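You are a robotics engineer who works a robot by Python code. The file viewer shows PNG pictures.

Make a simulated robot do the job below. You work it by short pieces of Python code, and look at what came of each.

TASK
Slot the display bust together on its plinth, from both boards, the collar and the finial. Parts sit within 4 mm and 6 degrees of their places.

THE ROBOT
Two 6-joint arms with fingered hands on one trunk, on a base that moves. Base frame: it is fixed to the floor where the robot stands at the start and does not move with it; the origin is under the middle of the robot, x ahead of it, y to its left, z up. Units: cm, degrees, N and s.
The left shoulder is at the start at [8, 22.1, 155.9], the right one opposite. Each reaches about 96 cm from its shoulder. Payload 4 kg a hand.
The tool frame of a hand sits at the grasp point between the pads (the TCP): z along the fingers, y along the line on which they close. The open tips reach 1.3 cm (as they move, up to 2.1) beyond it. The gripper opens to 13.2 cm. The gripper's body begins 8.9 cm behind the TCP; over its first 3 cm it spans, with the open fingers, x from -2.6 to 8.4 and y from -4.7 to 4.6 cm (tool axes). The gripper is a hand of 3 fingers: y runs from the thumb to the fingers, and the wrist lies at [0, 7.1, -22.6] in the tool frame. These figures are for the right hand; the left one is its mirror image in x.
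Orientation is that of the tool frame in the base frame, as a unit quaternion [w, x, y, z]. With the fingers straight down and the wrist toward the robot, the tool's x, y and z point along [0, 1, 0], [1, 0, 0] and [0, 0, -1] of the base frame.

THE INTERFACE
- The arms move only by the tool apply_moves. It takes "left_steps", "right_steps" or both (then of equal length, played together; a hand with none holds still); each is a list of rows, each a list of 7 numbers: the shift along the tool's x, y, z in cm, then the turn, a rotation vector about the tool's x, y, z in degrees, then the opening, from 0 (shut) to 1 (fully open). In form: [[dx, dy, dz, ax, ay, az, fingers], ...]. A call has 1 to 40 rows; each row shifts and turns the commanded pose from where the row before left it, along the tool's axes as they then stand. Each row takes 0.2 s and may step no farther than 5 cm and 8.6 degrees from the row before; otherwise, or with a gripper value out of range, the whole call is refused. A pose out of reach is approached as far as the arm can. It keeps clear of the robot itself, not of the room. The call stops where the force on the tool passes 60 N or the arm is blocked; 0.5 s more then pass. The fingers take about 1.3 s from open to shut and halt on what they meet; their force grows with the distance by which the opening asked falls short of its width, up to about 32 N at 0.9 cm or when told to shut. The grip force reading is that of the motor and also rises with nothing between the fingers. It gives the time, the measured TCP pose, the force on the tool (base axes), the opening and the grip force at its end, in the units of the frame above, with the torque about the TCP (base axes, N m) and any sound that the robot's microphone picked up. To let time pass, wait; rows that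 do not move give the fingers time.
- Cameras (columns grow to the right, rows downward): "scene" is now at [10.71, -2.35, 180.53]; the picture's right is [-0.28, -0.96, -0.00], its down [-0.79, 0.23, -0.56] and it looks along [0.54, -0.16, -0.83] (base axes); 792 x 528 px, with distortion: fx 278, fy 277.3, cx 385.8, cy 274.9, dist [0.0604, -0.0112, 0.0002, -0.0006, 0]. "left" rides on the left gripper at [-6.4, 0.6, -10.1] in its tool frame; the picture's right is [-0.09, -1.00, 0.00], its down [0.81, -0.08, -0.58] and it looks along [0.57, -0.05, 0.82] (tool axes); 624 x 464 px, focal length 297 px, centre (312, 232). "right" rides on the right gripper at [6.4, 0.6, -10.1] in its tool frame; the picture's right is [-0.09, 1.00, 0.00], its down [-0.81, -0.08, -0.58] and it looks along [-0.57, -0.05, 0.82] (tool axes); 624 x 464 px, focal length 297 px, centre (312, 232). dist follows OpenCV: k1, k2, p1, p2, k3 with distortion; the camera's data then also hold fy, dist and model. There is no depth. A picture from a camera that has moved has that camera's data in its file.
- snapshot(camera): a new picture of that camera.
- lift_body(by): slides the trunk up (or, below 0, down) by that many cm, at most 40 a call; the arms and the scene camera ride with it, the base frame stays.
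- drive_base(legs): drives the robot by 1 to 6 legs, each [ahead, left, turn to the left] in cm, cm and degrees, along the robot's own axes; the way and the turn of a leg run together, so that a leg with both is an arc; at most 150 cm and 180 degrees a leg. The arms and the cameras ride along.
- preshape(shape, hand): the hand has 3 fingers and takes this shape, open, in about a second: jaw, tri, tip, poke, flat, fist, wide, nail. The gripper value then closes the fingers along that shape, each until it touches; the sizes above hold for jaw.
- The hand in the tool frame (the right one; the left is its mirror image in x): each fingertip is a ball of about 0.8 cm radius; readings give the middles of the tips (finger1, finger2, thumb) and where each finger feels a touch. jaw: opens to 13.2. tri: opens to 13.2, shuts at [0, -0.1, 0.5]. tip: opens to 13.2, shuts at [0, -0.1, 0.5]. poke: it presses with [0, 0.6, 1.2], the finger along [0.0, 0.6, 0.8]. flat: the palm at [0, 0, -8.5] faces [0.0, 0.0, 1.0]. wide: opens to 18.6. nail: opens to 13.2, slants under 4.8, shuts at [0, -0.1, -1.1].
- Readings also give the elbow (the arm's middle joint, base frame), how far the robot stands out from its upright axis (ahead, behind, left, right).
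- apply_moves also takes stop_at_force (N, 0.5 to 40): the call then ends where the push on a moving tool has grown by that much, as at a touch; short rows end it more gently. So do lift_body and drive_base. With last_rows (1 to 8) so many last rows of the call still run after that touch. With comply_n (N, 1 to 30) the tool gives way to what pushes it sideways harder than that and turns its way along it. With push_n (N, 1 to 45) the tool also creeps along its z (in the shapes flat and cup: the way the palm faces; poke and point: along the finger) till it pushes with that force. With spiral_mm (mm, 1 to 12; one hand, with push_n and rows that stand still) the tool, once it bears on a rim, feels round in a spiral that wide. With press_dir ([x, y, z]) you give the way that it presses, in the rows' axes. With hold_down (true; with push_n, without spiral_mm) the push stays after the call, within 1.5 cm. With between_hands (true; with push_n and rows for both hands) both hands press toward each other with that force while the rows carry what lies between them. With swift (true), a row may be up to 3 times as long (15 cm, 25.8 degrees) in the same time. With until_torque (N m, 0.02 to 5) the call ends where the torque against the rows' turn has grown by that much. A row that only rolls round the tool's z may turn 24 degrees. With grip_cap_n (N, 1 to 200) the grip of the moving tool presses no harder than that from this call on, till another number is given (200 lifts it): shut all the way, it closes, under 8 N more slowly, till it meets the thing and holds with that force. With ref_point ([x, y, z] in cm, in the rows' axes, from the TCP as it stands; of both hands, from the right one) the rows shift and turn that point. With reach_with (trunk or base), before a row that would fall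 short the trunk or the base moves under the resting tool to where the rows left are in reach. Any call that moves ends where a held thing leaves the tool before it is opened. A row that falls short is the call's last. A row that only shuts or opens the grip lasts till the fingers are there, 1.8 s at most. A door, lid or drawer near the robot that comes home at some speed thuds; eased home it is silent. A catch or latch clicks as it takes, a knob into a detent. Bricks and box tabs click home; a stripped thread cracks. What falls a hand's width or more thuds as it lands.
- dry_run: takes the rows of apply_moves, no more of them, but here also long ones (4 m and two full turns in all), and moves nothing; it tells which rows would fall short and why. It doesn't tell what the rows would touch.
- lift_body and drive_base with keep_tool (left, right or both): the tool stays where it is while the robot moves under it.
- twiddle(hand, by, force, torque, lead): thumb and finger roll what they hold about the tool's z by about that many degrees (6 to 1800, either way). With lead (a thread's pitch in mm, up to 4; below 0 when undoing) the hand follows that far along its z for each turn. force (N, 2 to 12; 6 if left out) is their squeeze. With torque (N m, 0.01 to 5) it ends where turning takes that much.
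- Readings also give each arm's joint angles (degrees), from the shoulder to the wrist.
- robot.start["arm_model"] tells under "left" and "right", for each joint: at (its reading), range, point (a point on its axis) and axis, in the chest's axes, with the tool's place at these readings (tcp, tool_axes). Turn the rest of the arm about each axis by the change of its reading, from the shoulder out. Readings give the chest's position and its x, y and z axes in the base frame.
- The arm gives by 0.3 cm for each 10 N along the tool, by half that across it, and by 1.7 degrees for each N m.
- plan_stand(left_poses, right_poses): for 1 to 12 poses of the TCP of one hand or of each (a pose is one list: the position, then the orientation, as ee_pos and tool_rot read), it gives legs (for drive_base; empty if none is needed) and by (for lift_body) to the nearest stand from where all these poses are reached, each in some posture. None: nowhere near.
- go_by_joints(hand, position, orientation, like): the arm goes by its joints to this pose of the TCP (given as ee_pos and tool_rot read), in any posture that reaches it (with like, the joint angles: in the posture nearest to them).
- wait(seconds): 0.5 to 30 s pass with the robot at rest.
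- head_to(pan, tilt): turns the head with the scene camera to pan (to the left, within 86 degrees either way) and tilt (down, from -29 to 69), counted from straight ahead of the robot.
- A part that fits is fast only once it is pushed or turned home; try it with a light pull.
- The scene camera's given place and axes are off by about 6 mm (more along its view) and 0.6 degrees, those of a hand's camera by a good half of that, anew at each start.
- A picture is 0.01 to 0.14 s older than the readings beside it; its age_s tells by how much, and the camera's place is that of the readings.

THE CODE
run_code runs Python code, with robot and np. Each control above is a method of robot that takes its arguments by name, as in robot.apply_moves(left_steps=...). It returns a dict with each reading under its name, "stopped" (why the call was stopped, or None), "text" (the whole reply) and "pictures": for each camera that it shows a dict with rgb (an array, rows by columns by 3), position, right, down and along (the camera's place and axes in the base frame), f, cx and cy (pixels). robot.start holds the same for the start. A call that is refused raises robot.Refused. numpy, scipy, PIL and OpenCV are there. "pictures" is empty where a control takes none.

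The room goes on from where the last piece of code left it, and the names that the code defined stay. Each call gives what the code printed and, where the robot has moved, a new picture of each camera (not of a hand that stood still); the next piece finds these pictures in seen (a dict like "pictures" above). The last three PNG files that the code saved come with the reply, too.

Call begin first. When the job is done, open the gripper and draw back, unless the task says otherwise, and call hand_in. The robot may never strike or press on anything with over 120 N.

Request:
begin()

```text
The code runs in /workdir/runs/start0.
time_s: 0.0
left_ee_pos: [68.79, 6.64, 113.58]
left_tool_rot: [-0.001, 0.707, 0.707, 0.001]
left_ft_force: [0.9, 0.4, -0.1]
left_moment: [0.0, 0.02, -0.04]
left_width: 13.19
left_finger_force: 0.1
left_shape: jaw
left_fingertips: [[-1.19, 7.41, 0.48], [1.21, 7.45, 0.51], [0.0, -7.48, 0.45]]
left_joint angles: [-12.7, 72.9, 0.0, 2.8, 8.9, -114.6, 13.6]
left_elbow: [43.93, 13.97, 148.65]
right_ee_pos: [31.36, -57.77, 94.13]
right_tool_rot: [-0.001, 0.707, 0.707, 0.001]
right_ft_force: [0.0, -0.4, -0.1]
right_moment: [-0.03, -0.02, -0.02]
right_width: 13.19
right_finger_force: 0.2
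right_shape: jaw
right_fingertips: [[1.23, 7.33, 0.52], [-1.18, 7.44, 0.44], [0.01, -7.53, 0.34]]
right_joint angles: [49.8, 13.2, 0.0, 77.5, -32.7, -115.1, -57.4]
right_elbow: [15.8, -31.24, 120.23]
trunk travel left (down, up): [-81.1, 2.9]
robot x, y, heading: [0.01, 0.21, -0.1]
stands out: [82.0, 29.0, 30.4, 63.3]
chest position: [0.56, -0.2, 155.78]
chest axes: [[1.0, 0.0, -0.003], [0.0, 1.0, 0.0013], [0.003, -0.0013, 1.0]]
head pan, tilt: [-16.5, 55.8]
at 0 s; pictures: scene, right, left
```

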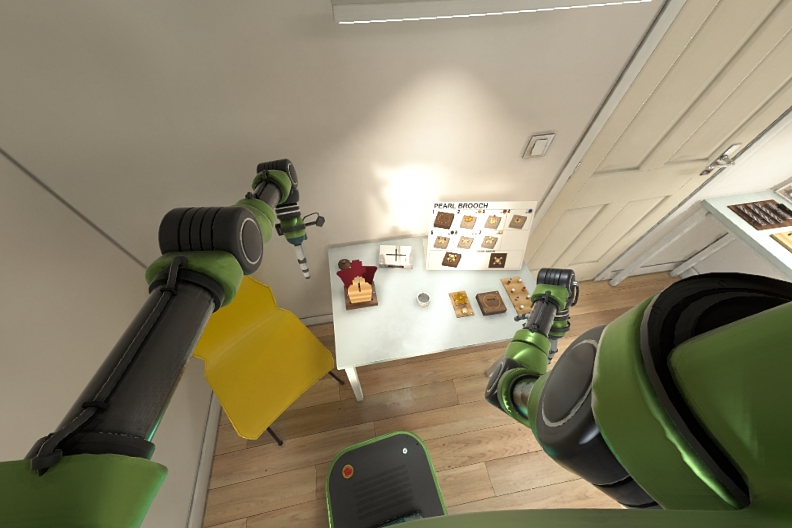

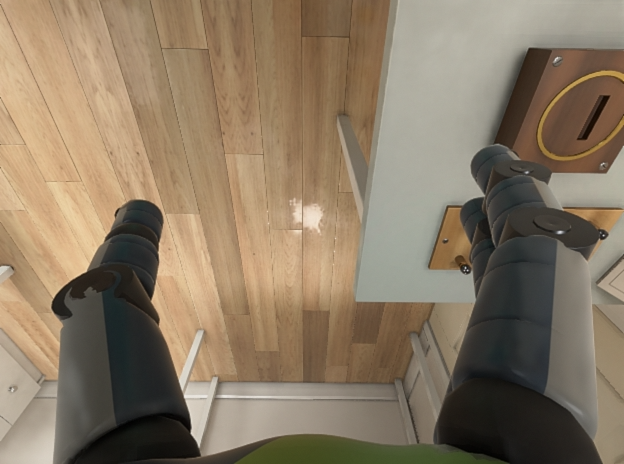

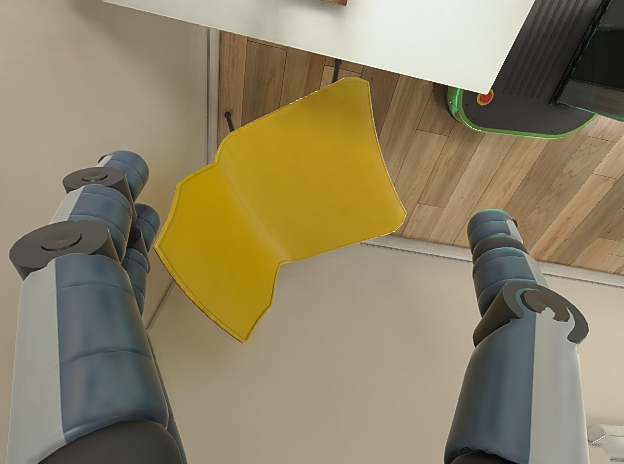

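```python
import cv2, numpy as np
from PIL import Image
s=robot.start
print(s.keys())
p=s['pictures']['scene']
print({k:v for k,v in p.items() if k!='rgb'})
im=Image.fromarray(p['rgb']).crop((310,185,570,385)).resize((1300,1000),Image.LANCZOS)
im.save('a.png')
print(s['arm_model'])
```

```text
dict_keys(['stopped', 'text', 'time_s', 'left_ee_pos', 'left_tool_rot', 'left_ft_force', 'left_moment', 'left_width', 'left_finger_force', 'left_shape', 'left_fingertips', 'left_joint angles', 'left_elbow', 'right_ee_pos', 'right_tool_rot', 'right_ft_force', 'right_moment', 'right_width', 'right_finger_force', 'right_shape', 'right_fingertips', 'right_joint angles', 'right_elbow', 'trunk travel left (down, up)', 'robot x, y, heading', 'stands out', 'chest position', 'chest axes', 'head pan, tilt', 'pictures', 'arm_model'])
{'position': array([ 10.71,  -2.35, 180.53]), 'right': array([-2.833e-01, -9.590e-01, -4.000e-04]), 'down': array([-0.7945,  0.2349, -0.56  ]), 'along': array([ 0.5371, -0.1583, -0.8285]), 'f': 278.0, 'cx': 385.8, 'cy': 274.9, 'fy': 277.3, 'dist': array([ 0.0604, -0.0112,  0.0002, -0.0006,  0.    ]), 'model': 'radial', 'age_s': 0.042}
{'left': {'at': [-12.71, 72.93, 0.0, 2.81, 8.94, -114.58, 13.56], 'range': [[-107.0, 107.0], [-66.0, 124.0], [0.0, 0.0], [2.0, 147.0], [-164.0, 164.0], [-115.0, 115.0], [-172.0, 172.0]], 'point': [[7.49, 22.3, 10.37], [7.53, 22.28, 0.01], [18.03, 19.91, -3.26], [43.6, 14.14, -7.25], [53.06, 12.0, -13.6], [75.06, 7.04, -19.25], [70.6, 7.03, -24.64]], 'axis': [[-0.003, 0.0013, 1.0], [-0.2201, -0.9755, 0.0006], [0.0, 0.0, 0.0], [-0.2201, -0.9755, 0.0006], [-0.9462, 0.2136, 0.2432], [-0.1805, -0.9719, 0.1513], [0.6379, 0.0014, 0.7701]], 'slides': [False, False, False, False, False, False, False], 'tcp': [68.13, 6.99, -41.86], 'tool_axes':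 [[-0.0001, 1.0, -0.0018], [1.0, 0.0001, 0.0064], [0.0064, -0.0018, -1.0]]}, 'right': {'at': [49.77, 13.2, 0.0, 77.52, -32.73, -115.06, -57.43], 'range': [[-107.0, 107.0], [-66.0, 124.0], [0.0, 0.0], [2.0, 147.0], [-164.0, 164.0], [-115.0, 115.0], [-172.0, 172.0]], 'point': [[7.49, -21.87, 10.43], [7.53, -21.88, 0.07], [9.22, -23.86, -10.88], [15.55, -31.29, -35.54], [22.66, -39.68, -39.16], [37.68, -57.44, -38.8], [33.21, -57.45, -44.19]], 'axis': [[0.003, -0.0013, -1.0], [-0.7635, -0.6458, -0.0015], [0.0, 0.0, 0.0], [-0.7635, -0.6458, -0.0015], [0.6457, -0.7634, 0.0156], [-0.6483, -0.5374, 0.5393], [-0.6389, -0.0012, -0.7693]], 'slides': [False, False, False, False, False, False, False], 'tcp': [30.72, -57.47, -61.4], 'tool_axes': [[0.0, 1.0, -0.0016], [1.0, 0.0, 0.005], [0.005, -0.0016, -1.0]]}}
at 0 s; pictures: a.png
```

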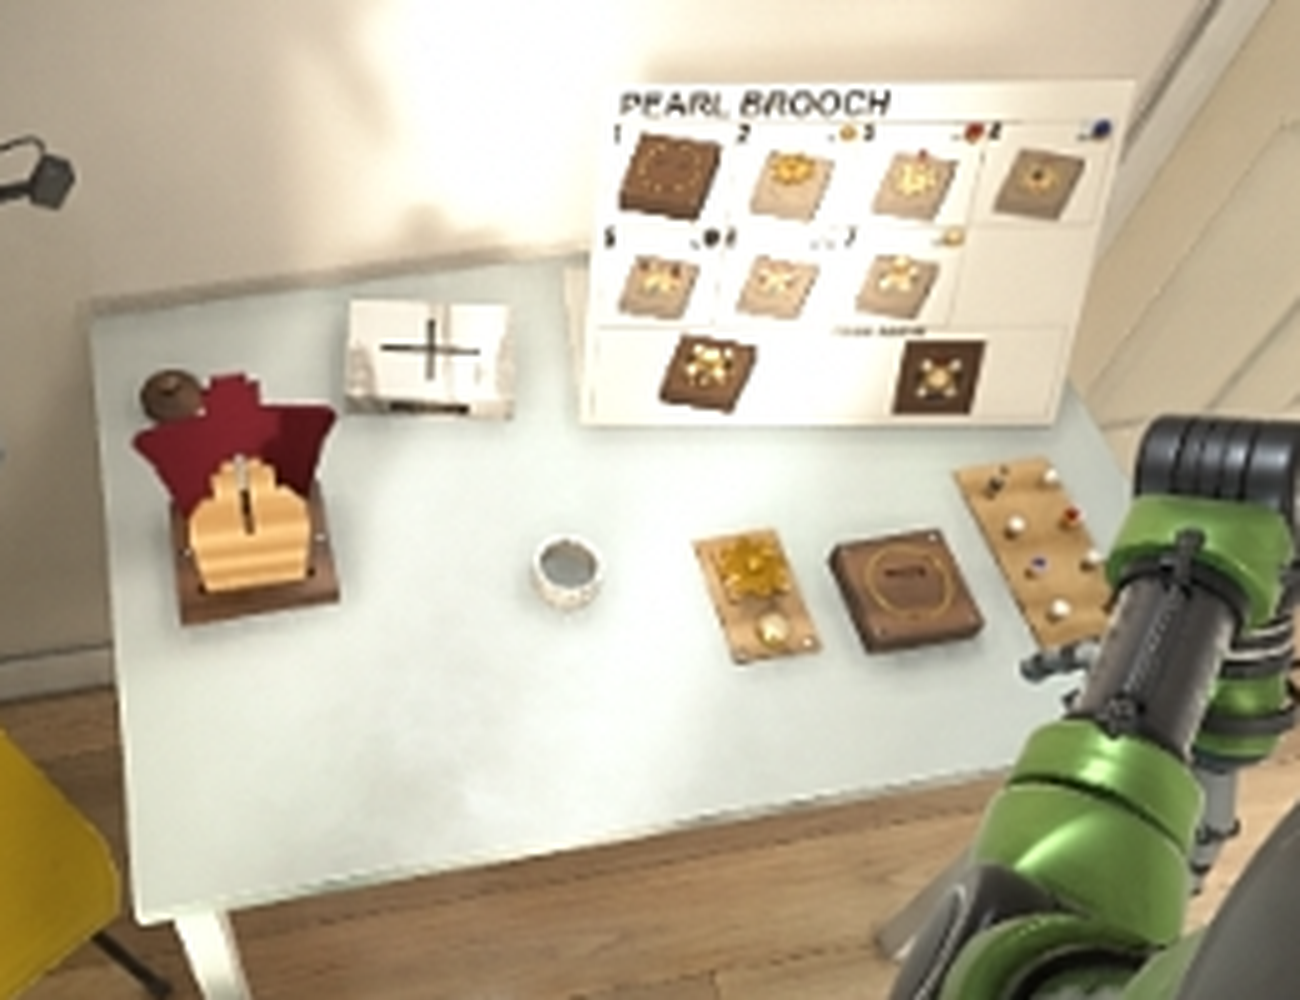

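```python
from scipy.spatial.transform import Rotation as Rot
np.set_printoptions(precision=2,suppress=True,linewidth=150)
def Kd(p):
    K=np.array([[p['f'],0,p['cx']],[0,p.get('fy',p['f']),p['cy']],[0,0,1.]])
    d=np.array(p.get('dist',np.zeros(5)),float)
    return K,d
def Rc(p): return np.array([p['right'],p['down'],p['along']],float)
def ray(p,u,v):
    K,d=Kd(p)
    x=cv2.undistortPoints(np.array([[[u,v]]],float),K,d)[0,0]
    r=Rc(p).T@np.array([x[0],x[1],1.]); return np.array(p['position'],float),r/np.linalg.norm(r)
def onz(p,u,v,z):
    o,r=ray(p,u,v); return o+r*(z-o[2])/r[2]
def proj(p,P):
    K,d=Kd(p); P=np.atleast_2d(np.array(P,float))
    Q=(P-p['position'])@Rc(p).T
    return cv2.projectPoints(Q,np.zeros(3),np.zeros(3),K,d)[0][:,0]
def tri(obs):
    A=np.zeros((3,3));b=np.zeros(3);rs=[]
    for p,u,v in obs:
        o,r=ray(p,u,v);M=np.eye(3)-np.outer(r,r);A+=M;b+=M@o;rs.append((o,M))
    X=np.linalg.solve(A,b)
    return X,np.array([np.linalg.norm(M@(X-o)) for o,M in rs])
def q2R(q): return Rot.from_quat([q[1],q[2],q[3],q[0]]).as_matrix()
def R2q(R):
    q=Rot.from_matrix(R).as_quat(); return [q[3],q[0],q[1],q[2]]
def crop(p,box,sc=4,name='a.png',grid=True):
    from PIL import ImageDraw
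    im=Image.fromarray(p['rgb'] if isinstance(p,dict) else p).crop(box)
    im=im.resize((im.width*sc,im.height*sc),Image.BICUBIC)
    if grid:
        d=ImageDraw.Draw(im)
        st=10 if sc>=5 else 20
        for x in range((box[0]//st+1)*st,box[2],st):
            X=(x-box[0]+.5)*sc; d.line([(X,0),(X,8)],fill=(255,0,0)); d.text((X+2,8),str(x),fill=(255,0,0))
        for y in range((box[1]//st+1)*st,box[3],st):
            Y=(y-box[1]+.5)*sc; d.line([(0,Y),(8,Y)],fill=(255,0,0)); d.text((10,Y-5),str(y),fill=(255,0,0))
    im.save(name)
P0=s['pictures']
print(tri([(P0['scene'],337.5,369),(P0['left'],490,93)]))
print(tri([(P0['scene'],484,314.5),(P0['right'],553,50)]))
for z in (72,75):
  for n,uv in dict(plinth=(396,255),collar=(423.5,298),fin=(344,264),rack=(361,300),c1=(337.5,369),c2=(328,247)).items(): print(z,n,onz(P0['scene'],*uv,z))
print(P0['left'].keys())
```

```text
(array([43.06,  6.3 , 77.28]), array([0.07, 0.07]))
(array([ 47.18, -53.75,  80.65]), array([0.82, 0.82]))
72 plinth [ 91.07 -31.31  72.  ]
72 collar [ 64.36 -35.67  72.  ]
72 fin [92.91 -5.52 72.  ]
72 rack [71.27 -8.72 72.  ]
72 c1 [44.72  6.81 72.  ]
72 c2 [105.64   0.02  72.  ]
75 plinth [ 88.85 -30.51  75.  ]
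75 collar [ 62.88 -34.75  75.  ]
75 fin [90.64 -5.43 75.  ]
75 rack [69.59 -8.55 75.  ]
75 c1 [43.78  6.56 75.  ]
75 c2 [103.01  -0.05  75.  ]
dict_keys(['position', 'right', 'down', 'along', 'f', 'cx', 'cy', 'age_s', 'rgb'])
at 0 s; pictures: none, as the robot has not moved
```

```python
ST={'r':s}
def upd(r):
    ST['r']=r; return r
def pose(h):
    r=ST['r']; return np.array(r[h+'_ee_pos'],float), q2R(r[h+'_tool_rot'])
GR={'left':1.0,'right':1.0}
def rows_to(h,P,R=None,step=3.5,ang=7.0,g=None,start=None,n=None):
    p0,R0=start if start is not None else pose(h)
    if R is None:R=R0
    P=np.array(P,float)
    rv=Rot.from_matrix(R0.T@R).as_rotvec()
    if n is None:
        n=int(max(1,np.ceil(np.linalg.norm(P-p0)/step),np.ceil(np.degrees(np.linalg.norm(rv))/ang)))
    g=GR[h] if g is None else g
    rows=[];Rk=R0
    for i in range(n):
        d=Rk.T@((P-p0)/n)
        rows.append([*map(float,d),*map(float,np.degrees(rv)/n),float(g)])
        Rk=Rk@Rot.from_rotvec(rv/n).as_matrix()
    return rows
def rep(h,r=None):
    r=r or ST['r']
    p,R=np.array(r[h+'_ee_pos']),q2R(r[h+'_tool_rot'])
    print(h,'t',r['time_s'],'pos',p,'F',r[h+'_ft_force'],'M',r[h+'_moment'],'w',r[h+'_width'],'gf',r[h+'_finger_force'],'stop:',r['stopped'])
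def mv(h,P,R=None,step=3.5,ang=7.0,g=None,quiet=False,**kw):
    rows=rows_to(h,P,R,step,ang,g)
    if g is not None: GR[h]=g
    while rows:
        r=upd(robot.apply_moves(**{h+'_steps':rows[:40]},**kw)); rows=rows[40:]
        if r['stopped']: break
    if not quiet: rep(h)
    return r
def dry(h,P,R=None):
    r=robot.dry_run(**{h+'_steps':rows_to(h,P,R)[:40]}); print(r['text']); return r
RD=np.array([[0,1,0],[1,0,0],[0,0,-1.]]).T
def Rz(a): return Rot.from_euler('z',a,degrees=True).as_matrix()
def Ry(a): return Rot.from_euler('y',a,degrees=True).as_matrix()
def Rx(a): return Rot.from_euler('x',a,degrees=True).as_matrix()
R=Rx(-25)@RD
print(R)
dry('left',[72,-14,112],R)
```

```text
[[ 0.    1.    0.  ]
 [ 0.91  0.   -0.42]
 [-0.42  0.   -0.91]]
left hand would fall short: row 1, 2, 3, 4, 5, 6 (row 1: joint 5 at its end (1 is at the shoulder); short by 2.4 cm and 3.0 degrees; no clear posture reaches the last pose from here; it does with the base 60.0 cm ahead and 0.0 to the left; with reach_with the robot looks for a place from which the rows are in reach)
left fingertips at the last pose, as now bent (base frame): [[79.1, -15.1, 112.3], [79.1, -12.9, 111.3], [64.2, -13.9, 111.8]]
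at 0 s; pictures: scene
```

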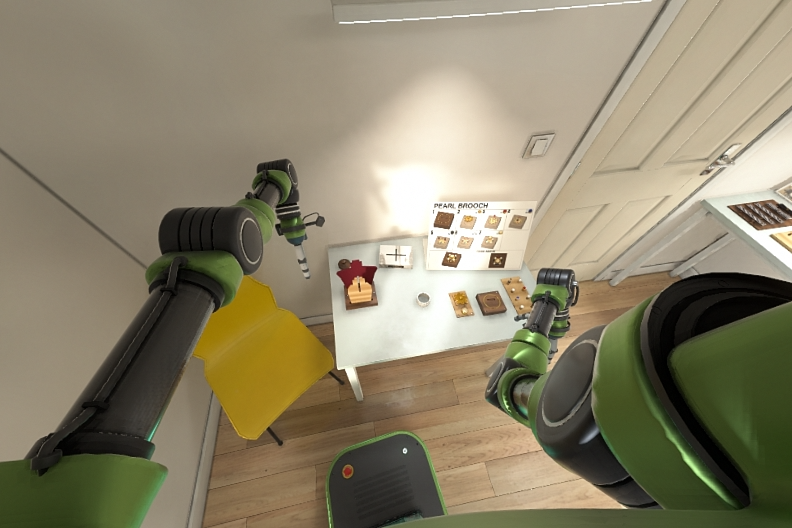

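```python
AM=s['arm_model']
from scipy.optimize import least_squares
def fk(h,q,full=False):
    m=AM[h];R=np.eye(3);t=np.zeros(3);pts=[]
    for i in range(7):
        a=np.array(m['axis'][i],float);p=np.array(m['point'][i],float)
        pts.append(R@p+t)
        if np.linalg.norm(a)<.5: continue
        Ri=Rot.from_rotvec(a/np.linalg.norm(a)*np.radians(q[i]-m['at'][i])).as_matrix()
        t=t+R@(p-Ri@p);R=R@Ri
    P=R@np.array(m['tcp'])+t;Rt=R@np.array(m['tool_axes']).T
    return (P,Rt,pts) if full else (P,Rt)
def chest(r=None):
    r=r or ST['r'];return np.array(r['chest position']),np.array(r['chest axes']).T
IDX=[0,1,3,4,5,6]
def ik(h,P,R,q0=None,ch=None,tries=1):
    c,Rch=ch if ch is not None else chest()
    Pl=Rch.T@(np.array(P)-c);Rl=Rch.T@R
    rg=np.array(AM[h]['range'])[IDX]
    def f(x):
        q=np.zeros(7);q[IDX]=x;p,Rr=fk(h,q)
        return np.r_[p-Pl,30*Rot.from_matrix(Rr.T@Rl).as_rotvec()]
    sols=[];rs=np.random.RandomState(0)
    for k in range(tries):
        x0=np.array(q0 if q0 is not None else ST['r'][h+'_joint angles'])[IDX] if k==0 else rs.uniform(rg[:,0],rg[:,1])
        o=least_squares(f,np.clip(x0,rg[:,0]+.1,rg[:,1]-.1),bounds=(rg[:,0],rg[:,1]),max_nfev=60)
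        e=np.linalg.norm(o.fun)
        q=np.zeros(7);q[IDX]=o.x
        if tries==1: return q,e
        if e<.1 and not any(np.abs(q-z).max()<2 for z in sols): sols.append(q)
    return sols
ch=(np.array([14,-15,138.]),np.eye(3))
for h in('left','right'):
  for yaw in (0,45,90,135,180,-135,-90,-45):
    for P in ([70,-8,92],[85,-29,97]):
        print(h,yaw,P,[np.round(q).astype(int).tolist() for q in ik(h,P,Rz(yaw)@RD,ch=ch,tries=6)])
```

```text
left 0 [70, -8, 92] []
left 0 [85, -29, 97] []
left 45 [70, -8, 92] []
left 45 [85, -29, 97] []
left 90 [70, -8, 92] [[-10, 20, 0, 94, 40, -102, 113], [-10, 20, 0, 94, -140, 102, -67]]
left 90 [85, -29, 97] []
left 135 [70, -8, 92] [[-13, 13, 0, 103, 20, -82, 152], [-13, 13, 0, 103, -160, 82, -28]]
left 135 [85, -29, 97] [[-28, 52, 0, 47, 12, -61, 161]]
left 180 [70, -8, 92] [[-20, 13, 0, 104, -13, -79, -162]]
left 180 [85, -29, 97] [[-33, 54, 0, 43, -23, -64, -143], [-33, 54, 0, 43, 157, 64, 37]]
left -135 [70, -8, 92] [[-25, 18, 0, 97, 143, 97, 59]]
left -135 [85, -29, 97] []
left -90 [70, -8, 92] []
left -90 [85, -29, 97] []
left -45 [70, -8, 92] []
left -45 [85, -29, 97] []
right 0 [70, -8, 92] []
right 0 [85, -29, 97] []
right 45 [70, -8, 92] []
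right 45 [85, -29, 97] [[-11, 68, 0, 14, -23, -115, -38], [-11, 69, 0, 13, 157, 114, 142], [-11, 70, 0, 10, -23, -113, -37]]
right 90 [70, -8, 92] []
right 90 [85, -29, 97] [[-13, 49, 0, 52, -41, -107, -87], [-13, 49, 0, 52, 139, 107, 93]]
right 135 [70, -8, 92] [[-38, 29, 0, 80, -40, -100, -107], [-38, 29, 0, 80, 140, 100, 73]]
right 135 [85, -29, 97] [[-12, 39, 0, 71, -33, -87, -128], [-12, 39, 0, 71, 147, 87, 52]]
right 180 [70, -8, 92] [[-35, 22, 0, 91, -22, -79, -147], [-35, 22, 0, 91, 158, 79, 33]]
right 180 [85, -29, 97] []
right -135 [70, -8, 92] [[-29, 20, 0, 93, 11, -75, 165]]
right -135 [85, -29, 97] [[-3, 36, 0, 75, 26, -81, 141], [-3, 36, 0, 75, -154, 81, -39]]
right -90 [70, -8, 92] [[-24, 26, 0, 85, 36, -91, 122], [-24, 26, 0, 85, -144, 91, -58]]
right -90 [85, -29, 97] [[-1, 45, 0, 59, 41, -101, 100], [-1, 45, 0, 59, -139, 101, -80]]
right -45 [70, -8, 92] [[-24, 35, 0, 70, 42, -115, 84], [-24, 35, 0, 70, -138, 115, -96]]
right -45 [85, -29, 97] []
at 0 s; pictures: none, as the robot has not moved
```

```python
for h,P,yaw in (('left',[58,8,122],135),('right',[40,-45,122],135)):
    print(h,[np.round(q).astype(int).tolist() for q in ik(h,P,Rz(yaw)@RD,tries=10)])
dry('right',[31,-58,112],RD)
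```

```text
left [[-11, 24, 0, 111, 21, -99, 157], [-11, 24, 0, 111, -159, 99, -23]]
right []
right hand would fall short: row 1, 2, 3, 4, 5, 6 (row 1: joint 5 at its end (1 is at the shoulder); short by 2.9 cm and 0.0 degrees; no clear posture reaches the last pose from here; it does with the base 30.0 cm ahead and 0.0 to the left; with reach_with the robot looks for a place from which the rows are in reach)
right fingertips at the last pose, as now bent (base frame): [[38.2, -56.6, 111.6], [38.2, -59.0, 111.6], [23.3, -57.8, 111.7]]
at 0 s; pictures: scene
```

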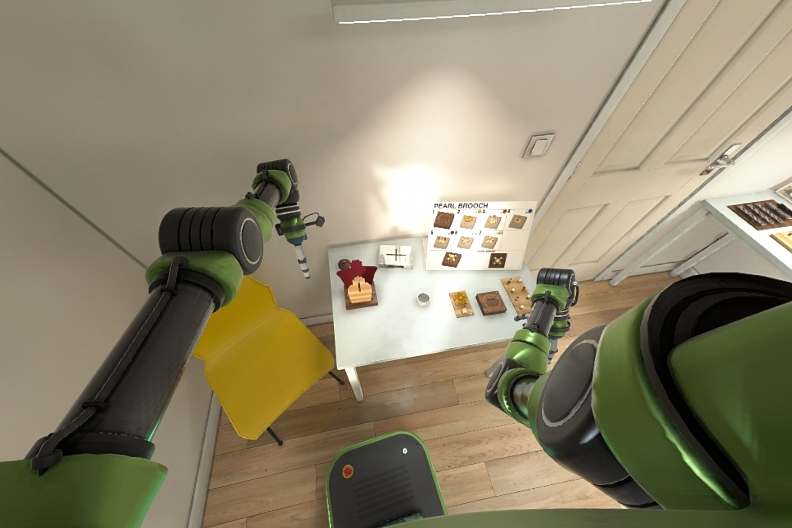

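```python
def jpath(h,q1,n=8):
    q0=np.array(ST['r'][h+'_joint angles']);c,Rch=chest()
    for t in np.linspace(0,1,n):
        P,R,pts=fk(h,q0+(np.array(q1)-q0)*t,True)
        print(round(t,2),c+Rch@P,'z',Rch@R[:,2],'wrist',c+Rch@pts[5])
for h,P,R in (('left',[58,8,122],Rz(135)@RD),('right',[52,-50,122],Ry(-15)@Rz(165)@RD)):
    S=ik(h,P,R,tries=14);print(h,[np.round(q).astype(int).tolist() for q in S])
    if S: jpath(h,S[0])
```

```text
left [[-11, 24, 0, 111, 21, -99, 157], [-11, 24, 0, 111, -159, 99, -23]]
0.0 [ 68.54   6.89 113.69] z [ 0.  0. -1.] wrist [ 75.55   6.88 136.27]
0.14 [ 72.35   8.56 113.37] z [ 0.14  0.16 -0.98] wrist [ 75.86   7.03 136.71]
0.29 [ 73.98  10.15 114.01] z [ 0.2   0.29 -0.94] wrist [ 74.94   7.46 137.48]
0.43 [ 73.48  11.32 115.12] z [ 0.18  0.38 -0.91] wrist [ 72.8    8.14 138.54]
0.57 [ 71.21  11.77 116.4 ] z [ 0.13  0.4  -0.91] wrist [ 69.47   9.06 139.83]
0.71 [ 67.6   11.35 117.82] z [ 0.06  0.34 -0.94] wrist [ 65.01  10.19 141.3 ]
0.86 [ 63.1   10.03 119.58] z [ 0.01  0.2  -0.98] wrist [ 59.48  11.52 142.89]
1.0 [ 58.   8. 122.] z [ 0.  0. -1.] wrist [ 52.99  13.   144.56]
right [[40, 16, 0, 119, 23, -84, 165], [40, 16, 0, 119, -157, 84, -15]]
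0.0 [ 31.07 -57.58  94.2 ] z [ 0.  0. -1.] wrist [ 38.1  -57.6  116.78]
0.14 [ 36.43 -63.3   97.96] z [ 0.16 -0.38 -0.91] wrist [ 39.25 -57.12 120.61]
0.29 [ 39.65 -67.16 103.44] z [ 0.16 -0.65 -0.74] wrist [ 40.12 -56.31 124.45]
0.43 [ 40.98 -68.45 108.66] z [ 0.03 -0.78 -0.62] wrist [ 40.67 -55.18 128.23]
0.57 [ 41.77 -67.05 112.37] z [-0.11 -0.76 -0.65] wrist [ 40.9  -53.77 131.92]
0.71 [ 43.59 -63.2  114.78] z [-0.14 -0.6  -0.79] wrist [ 40.79 -52.11 135.48]
0.86 [ 47.22 -57.32 117.38] z [-0.01 -0.33 -0.94] wrist [ 40.35 -50.22 138.86]
1.0 [ 52. -50. 122.] z [ 0.26 -0.   -0.97] wrist [ 39.56 -48.16 142.02]
at 0 s; pictures: none, as the robot has not moved
```

```python
def gj(h,P,R,like=None):
    kw={} if like is None else {'like':[float(x) for x in like]}
    r=upd(robot.go_by_joints(hand=h,position=[float(x) for x in P],orientation=[float(x) for x in R2q(R)],**kw));rep(h);print(r[h+'_joint angles']);return r
gj('left',[58,8,122],Rz(135)@RD,[-11,24,0,111,21,-99,157])
gj('right',[52,-50,122],Ry(-15)@Rz(165)@RD,[40,16,0,119,-157,84,-15] if False else [40,16,0,119,23,-84,165])
print(ST['r']['text'])
```

```text
left t 4.4 pos [ 58.05   8.14 121.94] F [-0.1, -0.1, 0.0] M [-0.02, 0.04, 0.03] w 13.19 gf 0.0 stop: None
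[-11.4, 23.7, 0.0, 111.1, 21.0, -99.0, 156.4]
right t 10.0 pos [ 51.91 -49.98 121.89] F [0.3, -0.5, -0.3] M [0.03, 0.01, -0.03] w 13.19 gf 0.0 stop: None
[39.7, 15.4, 0.0, 119.1, 22.6, -83.9, 164.9]
time_s: 10.0
left_ee_pos: [58.05, 8.13, 121.98]
left_tool_rot: [0.001, -0.383, 0.924, 0.0]
left_ft_force: [0.6, 0.6, -0.5]
left_moment: [0.01, -0.01, 0.0]
left_width: 13.19
left_finger_force: 0.0
left_shape: jaw
left_fingertips: [[-1.19, 7.41, 0.48], [1.21, 7.45, 0.51], [0.0, -7.48, 0.45]]
left_joint angles: [-11.4, 23.7, 0.0, 111.2, 21.0, -99.1, 156.4]
left_elbow: [26.26, 18.42, 123.02]
right_ee_pos: [51.91, -49.98, 121.89]
right_tool_rot: [0.101, -0.604, 0.787, -0.079]
right_ft_force: [0.3, -0.5, -0.3]
right_moment: [0.03, 0.01, -0.03]
right_width: 13.19
right_finger_force: 0.0
right_shape: jaw
right_fingertips: [[1.23, 7.33, 0.52], [-1.18, 7.44, 0.44], [0.01, -7.53, 0.34]]
right_joint angles: [39.7, 15.4, 0.0, 119.1, 22.6, -83.9, 164.9]
right_elbow: [18.61, -30.73, 121.08]
trunk travel left (down, up): [-81.1, 2.9]
robot x, y, heading: [0.01, 0.21, -0.1]
stands out: [64.8, 29.0, 30.4, 58.7]
chest position: [0.43, -0.15, 155.96]
chest axes: [[1.0, 0.0, -0.0025], [0.0, 1.0, 0.0009], [0.0025, -0.0009, 1.0]]
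head pan, tilt: [-16.5, 55.8]
at 10 s; pictures: scene, right, left
```

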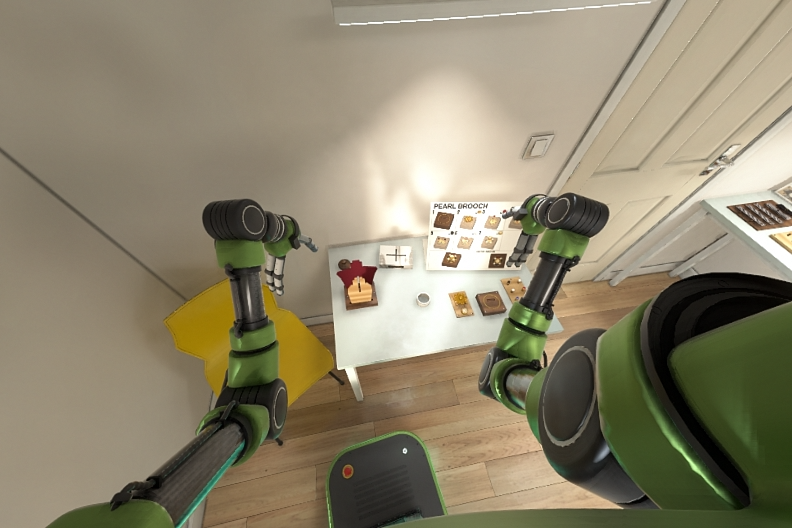

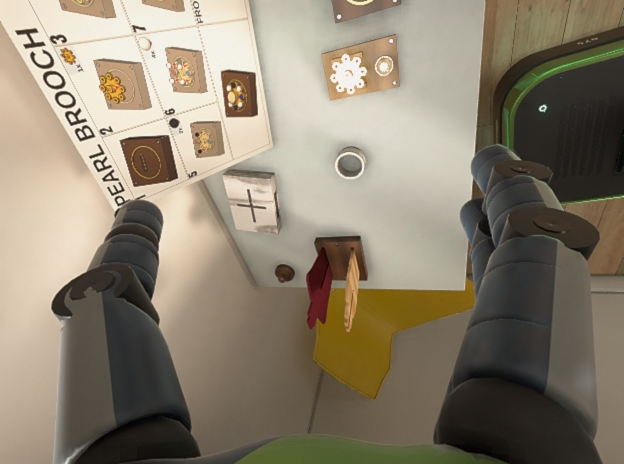

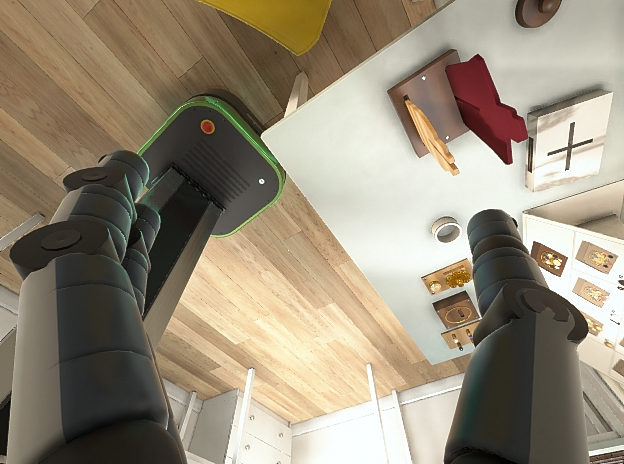

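```python
A=seen
print('estop',tri([(A['scene'],347.5,471),(A['left'],207.5,127)]))
print('dot',tri([(A['scene'],405,451),(A['left'],261.5,181.5),(A['right'],543,108)]))
print('front',onz(A['scene'],375,438,28),onz(A['scene'],410,432,28))
print('leg foot',onz(A['scene'],360,400,0),onz(A['left'],303,72,0))
print('corner',tri([(A['scene'],337.5,369),(A['left'],260,137)]))
print('plinth',tri([(A['scene'],396,254.7),(A['left'],570,147),(A['right'],250,204)]))
print('collar',tri([(A['scene'],423.5,298),(A['left'],447,230),(A['right'],349,163)]))
print('fin',tri([(A['scene'],344,264),(A['right'],283,273)]))
crop(A['left'],(380,0,624,260),4,'a.png')
crop(A['right'],(200,130,400,350),5,'b.png')
```

```text
estop (array([14.4 , 14.2 , 24.87]), array([0.36, 0.36]))
dot (array([ 14.44, -12.76,  24.91]), array([0.55, 0.41, 0.73]))
front [22.56 -0.54 28.  ] [ 20.18 -17.05  28.  ]
leg foot [45.76  3.37  0.  ] [49.27  3.58  0.  ]
corner (array([43.37,  6.24, 76.62]), array([0.23, 0.23]))
plinth (array([ 85.56, -29.45,  80.53]), array([0.48, 0.16, 0.46]))
collar (array([ 61.18, -33.42,  79.39]), array([0.36, 0.17, 0.52]))
fin (array([88.76, -5.34, 78.47]), array([0.49, 0.49]))
at 10 s; pictures: a.png, b.png
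```

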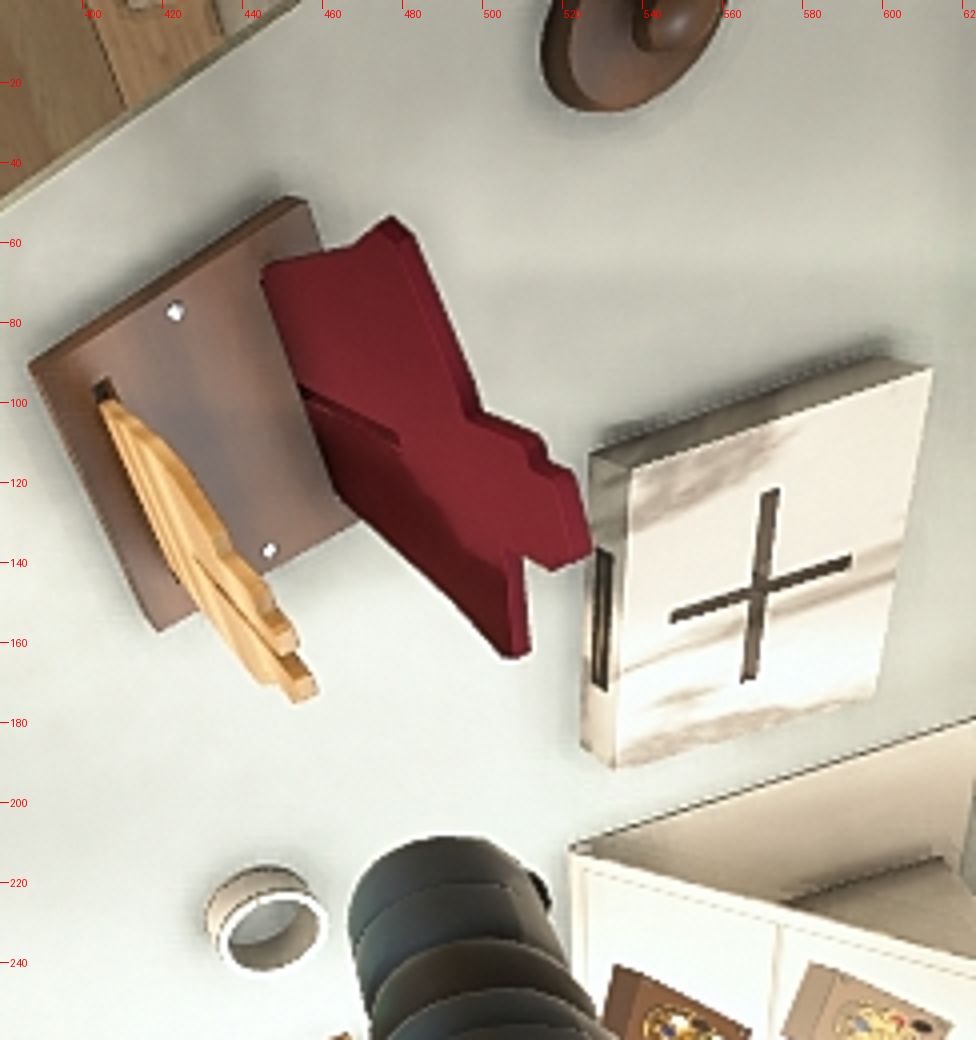

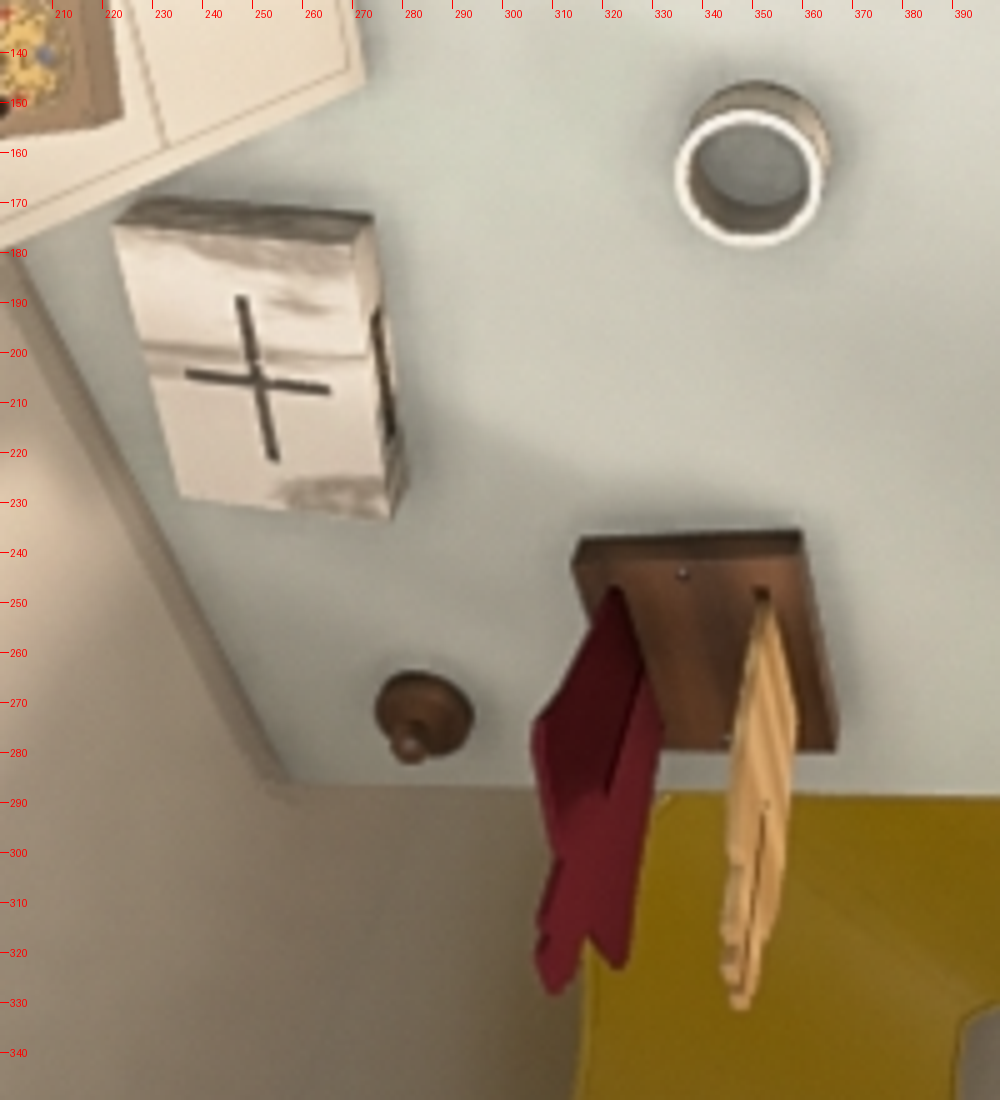

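```python
print('card',tri([(A['scene'],432,201.5),(A['right'],115,208)]))
r=upd(robot.drive_base(legs=[[15,-22,0]]));print(r['stopped'],r['robot x, y, heading'])
r=upd(robot.lift_body(by=-10));rep('left');rep('right')
r=upd(robot.head_to(pan=0,tilt=58))
```

```text
card (array([ 90.03, -45.29, 103.64]), array([0.12, 0.12]))
None [14.9, -21.77, 0.5]
left t 14.8 pos [ 72.6  -13.4  112.13] F [-0.2, -0.3, -0.4] M [0.02, 0.02, 0.01] w 13.19 gf 0.0 stop: None
right t 14.8 pos [ 66.92 -71.52 112.01] F [-0.2, 0.2, 0.3] M [0.0, -0.01, -0.02] w 13.19 gf 0.0 stop: None
at 16 s; pictures: scene, right, left
```

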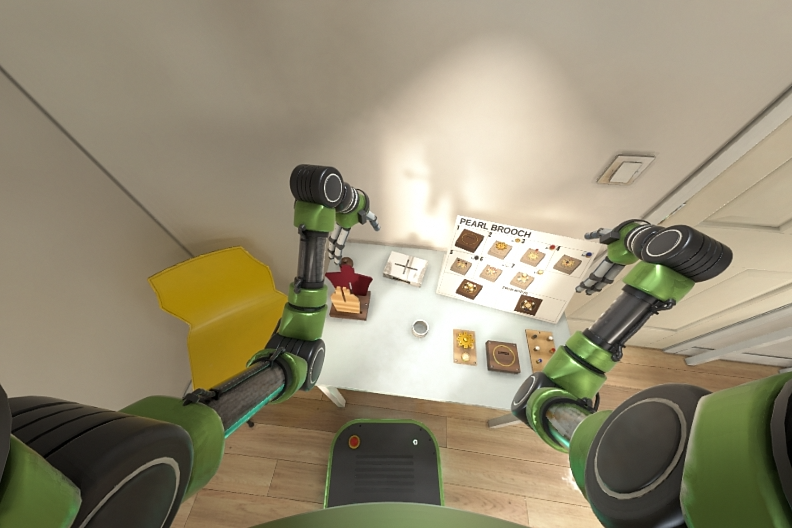

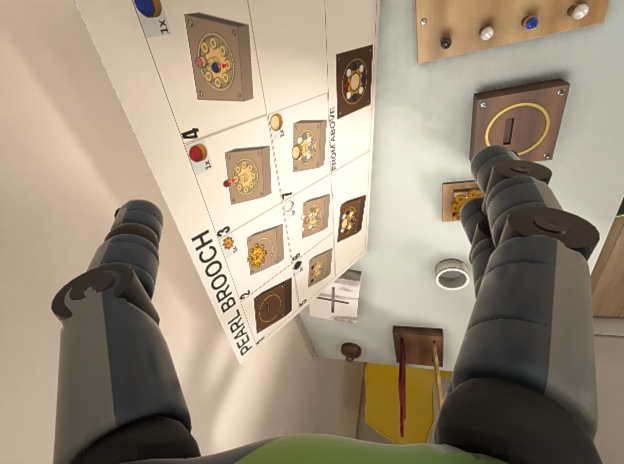

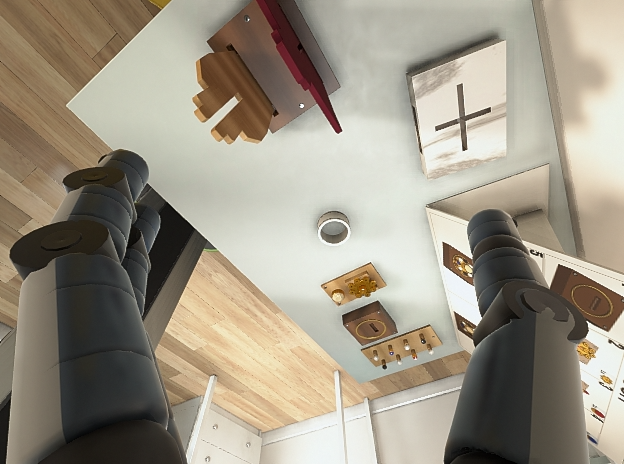

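```python
B=seen
CAM={}
for h in('left','right'):
    p,R=pose(h);c=seen[h]
    CAM[h]=(R.T@(c['position']-p),R.T@Rc(c).T);print(h,CAM[h][0],CAM[h][1].T.round(4).tolist())
def look_sols(h,C,T,rolls=range(0,360,15),verbose=True):
    C=np.array(C,float);a=np.array(T,float)-C;a/=np.linalg.norm(a)
    r0=np.cross(a,[0,0,1.]) if abs(a[2])<.98 else np.cross(a,[1,0,0.]);r0/=np.linalg.norm(r0);d0=np.cross(a,r0)
    out=[]
    qn=np.array(ST['r'][h+'_joint angles'])
    for ro in rolls:
        Rcam=np.array([r0,d0,a]).T@Rz(ro)
        R=Rcam@CAM[h][1].T;P=C-R@CAM[h][0]
        q,e=ik(h,P,R)
        if e<.1:
            rg=np.array(AM[h]['range'])[IDX];m=np.minimum(q[IDX]-rg[:,0],rg[:,1]-q[IDX]).min()
            out.append((ro,P,R,q,m))
            if verbose: print(ro,'tcp',P,'z',R[:,2],'y',R[:,1],np.round(q).astype(int),'margin',round(m))
    return out
print('red top',tri([(B['scene'],346,265),(B['right'],402,441)]))
o=look_sols('left',[50,-2,110],[70,-8,88])
print()
o2=look_sols('right',[56,-28,104],[73,-8,88])
```

```text
left [ -6.37   0.68 -10.12] [[-0.0934, -0.9956, 0.001], [0.8137, -0.077, -0.5762], [0.5736, -0.0529, 0.8173]]
right [  6.73   0.61 -10.12] [[-0.0921, 0.9958, 0.0006], [-0.8136, -0.0748, -0.5766], [-0.5741, -0.0537, 0.8171]]
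red top (array([73.89, -9.33, 99.17]), array([0.57, 0.57]))
0 tcp [ 58.28  -4.58 101.73] z [ 0.94 -0.28 -0.2 ] y [0.3  0.95 0.09] [ 26 -30   0 118  78 -84   3] margin 29
15 tcp [ 58.2   -4.71 101.7 ] z [ 0.88 -0.42 -0.21] y [0.47 0.84 0.27] [ 28 -25   0 118  71 -96  -4] margin 19
30 tcp [ 58.11  -4.83 101.65] z [ 0.8  -0.54 -0.25] y [0.59 0.68 0.43] [  29  -21    0  118   63 -105  -11] margin 10
45 tcp [ 58.    -4.91 101.57] z [ 0.7  -0.64 -0.31] y [0.68 0.47 0.56] [  27  -16    0  119   55 -113  -18] margin 2
285 tcp [ 58.21  -3.89 101.49] z [ 0.8   0.34 -0.49] y [-0.59  0.52 -0.61] [-32 -35   0 123  84  27  58] margin 24
300 tcp [ 58.28  -3.99 101.58] z [ 0.88  0.26 -0.39] y [-0.44  0.72 -0.53] [-22 -38   0 122  36  10  95] margin 25
330 tcp [ 58.34  -4.27 101.71] z [ 0.97  0.01 -0.25] y [-0.08  0.96 -0.26] [  8 -38   0 120  96 -46  11] margin 27
345 tcp [ 58.32  -4.43 101.74] z [ 0.97 -0.14 -0.21] y [ 0.12  0.99 -0.09] [ 19 -34   0 119  86 -67   8] margin 28

0 tcp [ 62.85 -19.97  97.94] z [0.65 0.76 0.07] y [ 0.75 -0.65  0.09] [ -4  -8   0  85  91 -86 -19] margin 29
15 tcp [ 62.91 -20.03  97.92] z [0.75 0.66 0.05] y [ 0.66 -0.74 -0.13] [ -7 -12   0  86 102 -76 -14] margin 39
30 tcp [ 62.95 -20.09  97.89] z [0.84 0.54 0.  ] y [ 0.51 -0.79 -0.34] [-13 -15   0  89 114 -64 -10] margin 50
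45 tcp [ 62.98 -20.16  97.85] z [ 0.9   0.43 -0.08] y [ 0.33 -0.78 -0.53] [-21 -18   0  91 128 -51 -10] margin 36
60 tcp [ 63.   -20.21  97.79] z [ 0.93  0.32 -0.18] y [ 0.12 -0.73 -0.68] [-29 -20   0  95 149 -37 -17] margin 15
90 tcp [ 62.96 -20.3   97.65] z [ 0.89  0.16 -0.43] y [-0.31 -0.48 -0.82] [-43 -20   0 103  42  25 115] margin 44
105 tcp [ 62.92 -20.32  97.58] z [ 0.83  0.11 -0.55] y [-0.5  -0.3  -0.81] [-46 -18   0 106  76  31  92] margin 41
120 tcp [ 62.87 -20.33  97.51] z [ 0.73  0.09 -0.67] y [-0.66 -0.11 -0.74] [-47 -16   0 110  98  40  80] margin 37
345 tcp [ 62.79 -19.92  97.94] z [0.53 0.85 0.05] y [ 0.8  -0.51  0.31] [ -2  -5   0  85  80 -93 -26] margin 22
at 16 s; pictures: none, as the robot has not moved
```

```python
o=look_sols('left',[80,-24,112],[85.5,-29.5,80])
```

```text
0 tcp [ 82.34 -26.47 100.52] z [ 0.53 -0.53 -0.66] y [0.75 0.66 0.07] [-11  26   0  74  56 -91  37] margin 24
15 tcp [ 82.21 -26.55 100.51] z [ 0.41 -0.62 -0.66] y [0.89 0.45 0.13] [ -10   32    0   65   54 -101   24] margin 14
30 tcp [ 82.05 -26.59 100.49] z [ 0.27 -0.68 -0.68] y [0.96 0.2  0.18] [ -10   39    0   54   49 -109   10] margin 6
45 tcp [ 81.9  -26.59 100.46] z [ 0.13 -0.7  -0.7 ] y [ 0.97 -0.05  0.23] [ -11   48    0   38   40 -113   -7] margin 2
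270 tcp [ 82.48 -25.64 100.4 ] z [ 0.54  0.27 -0.79] y [-0.64  0.75 -0.18] [-32  20   0  84 -17 -46 157] margin 15
285 tcp [ 82.55 -25.77 100.43] z [ 0.63  0.15 -0.76] y [-0.42  0.89 -0.17] [-29  17   0  88   3 -43 131] margin 41
300 tcp [ 82.59 -25.92 100.46] z [ 0.69  0.02 -0.73] y [-0.18  0.97 -0.14] [-25  15   0  89  24 -46 104] margin 58
315 tcp [ 82.58 -26.08 100.49] z [ 0.7  -0.13 -0.7 ] y [ 0.08  0.99 -0.1 ] [-21  15   0  89  40 -55  82] margin 58
330 tcp [ 82.54 -26.23 100.51] z [ 0.68 -0.28 -0.68] y [ 0.33  0.94 -0.05] [-17  17   0  86  50 -66  65] margin 49
345 tcp [ 82.46 -26.36 100.52] z [ 0.62 -0.41 -0.66] y [0.56 0.83 0.01] [-13  21   0  81  55 -79  50] margin 36
at 16 s; pictures: none, as the robot has not moved
```

```python
PICS=[]
def snap(cam,tag=''):
    r=robot.snapshot(camera=cam);p=r['pictures'][cam];p['tag']=tag;p['cam']=cam
    if cam!='scene':
        rr=r if cam+'_ee_pos' in r else ST['r']
        p['tp']=np.array(rr[cam+'_ee_pos']);p['tR']=q2R(rr[cam+'_tool_rot'])
    PICS.append(p);return p
_,P,R,q,m=[x for x in o if x[0]==300][0]
mv('left',P+[-2,0,10],R)
p=snap('left','pl0')
mv('left',P,R)
p=snap('left','pl1');print(len(PICS)-1,p.keys())
Image.fromarray(PICS[0]['rgb']).save('a.png')
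```

```text
left t 18.2 pos [ 80.36 -25.86 110.39] F [0.5, -0.3, 0.1] M [0.01, 0.01, -0.02] w 13.19 gf 0.1 stop: None
left t 19.5 pos [ 82.84 -26.2  100.48] F [0.4, 0.6, -0.5] M [0.04, 0.01, 0.01] w 13.19 gf 0.1 stop: None
1 dict_keys(['position', 'right', 'down', 'along', 'f', 'cx', 'cy', 'age_s', 'rgb', 'tag', 'cam', 'tp', 'tR'])
at 19 s; pictures: scene, left, a.png
```

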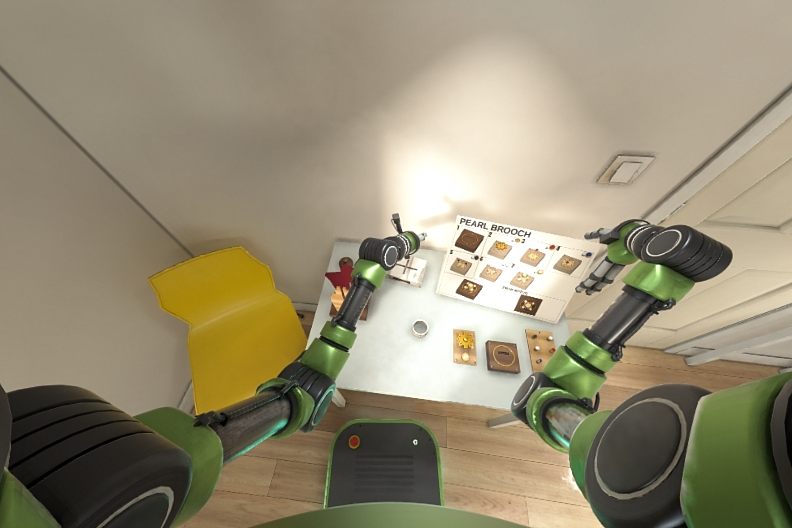

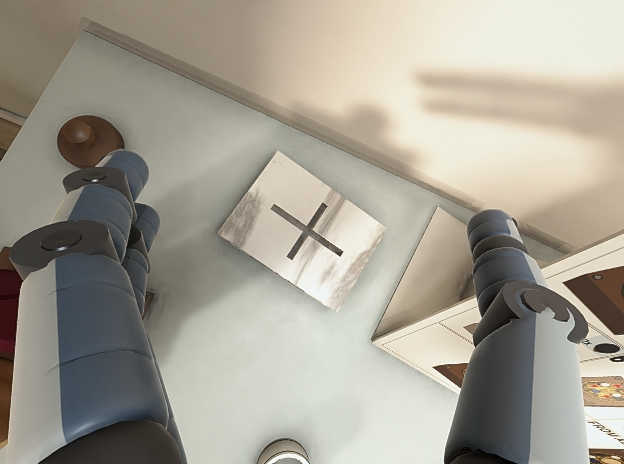

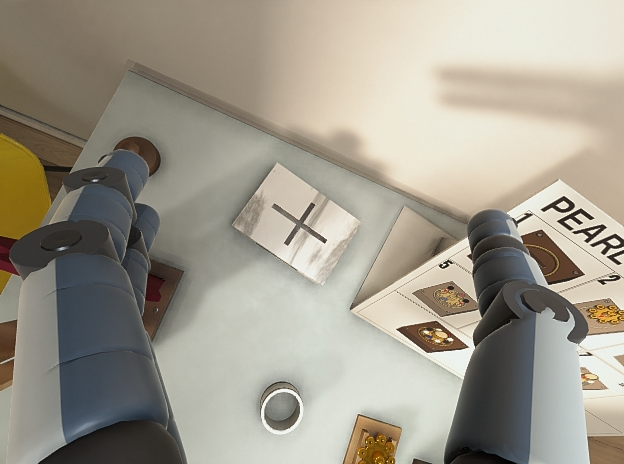

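```python
mv('left',[85,-30,93],R)
p=snap('left','pl2');print(ST['r']['left_elbow'])
crop(p,(200,120,440,340),5,'a.png')
mv('left',[80,-26,108],R)
o=look_sols('left',[86,-8,118],[80,-18,80],rolls=range(0,360,30))
```

```text
left t 21.3 pos [ 85.29 -30.12  93.18] F [0.0, -0.5, -0.8] M [-0.02, 0.01, 0.02] w 13.19 gf 0.1 stop: None
[37.71, -7.86, 112.63]
left t 22.9 pos [ 80.01 -25.65 108.16] F [-0.3, 0.1, -0.4] M [0.0, -0.05, -0.01] w 13.19 gf 0.0 stop: None
180 tcp [ 84.57 -10.57 106.39] z [ 0.16  0.27 -0.95] y [-0.81  0.59  0.03] [-14  30   0  88   1 -76 151] margin 21
210 tcp [ 84.75 -10.82 106.43] z [ 0.37  0.05 -0.93] y [-0.42  0.9  -0.11] [ -7  25   0  93  29 -76 119] margin 39
240 tcp [ 84.78 -11.12 106.5 ] z [ 0.45 -0.23 -0.87] y [ 0.08  0.97 -0.21] [  0  26   0  88  53 -88  88] margin 27
270 tcp [ 84.66 -11.39 106.59] z [ 0.37 -0.5  -0.78] y [ 0.56  0.79 -0.24] [   5   34    0   72   66 -106   60] margin 9
at 23 s; pictures: scene, left, a.png
```

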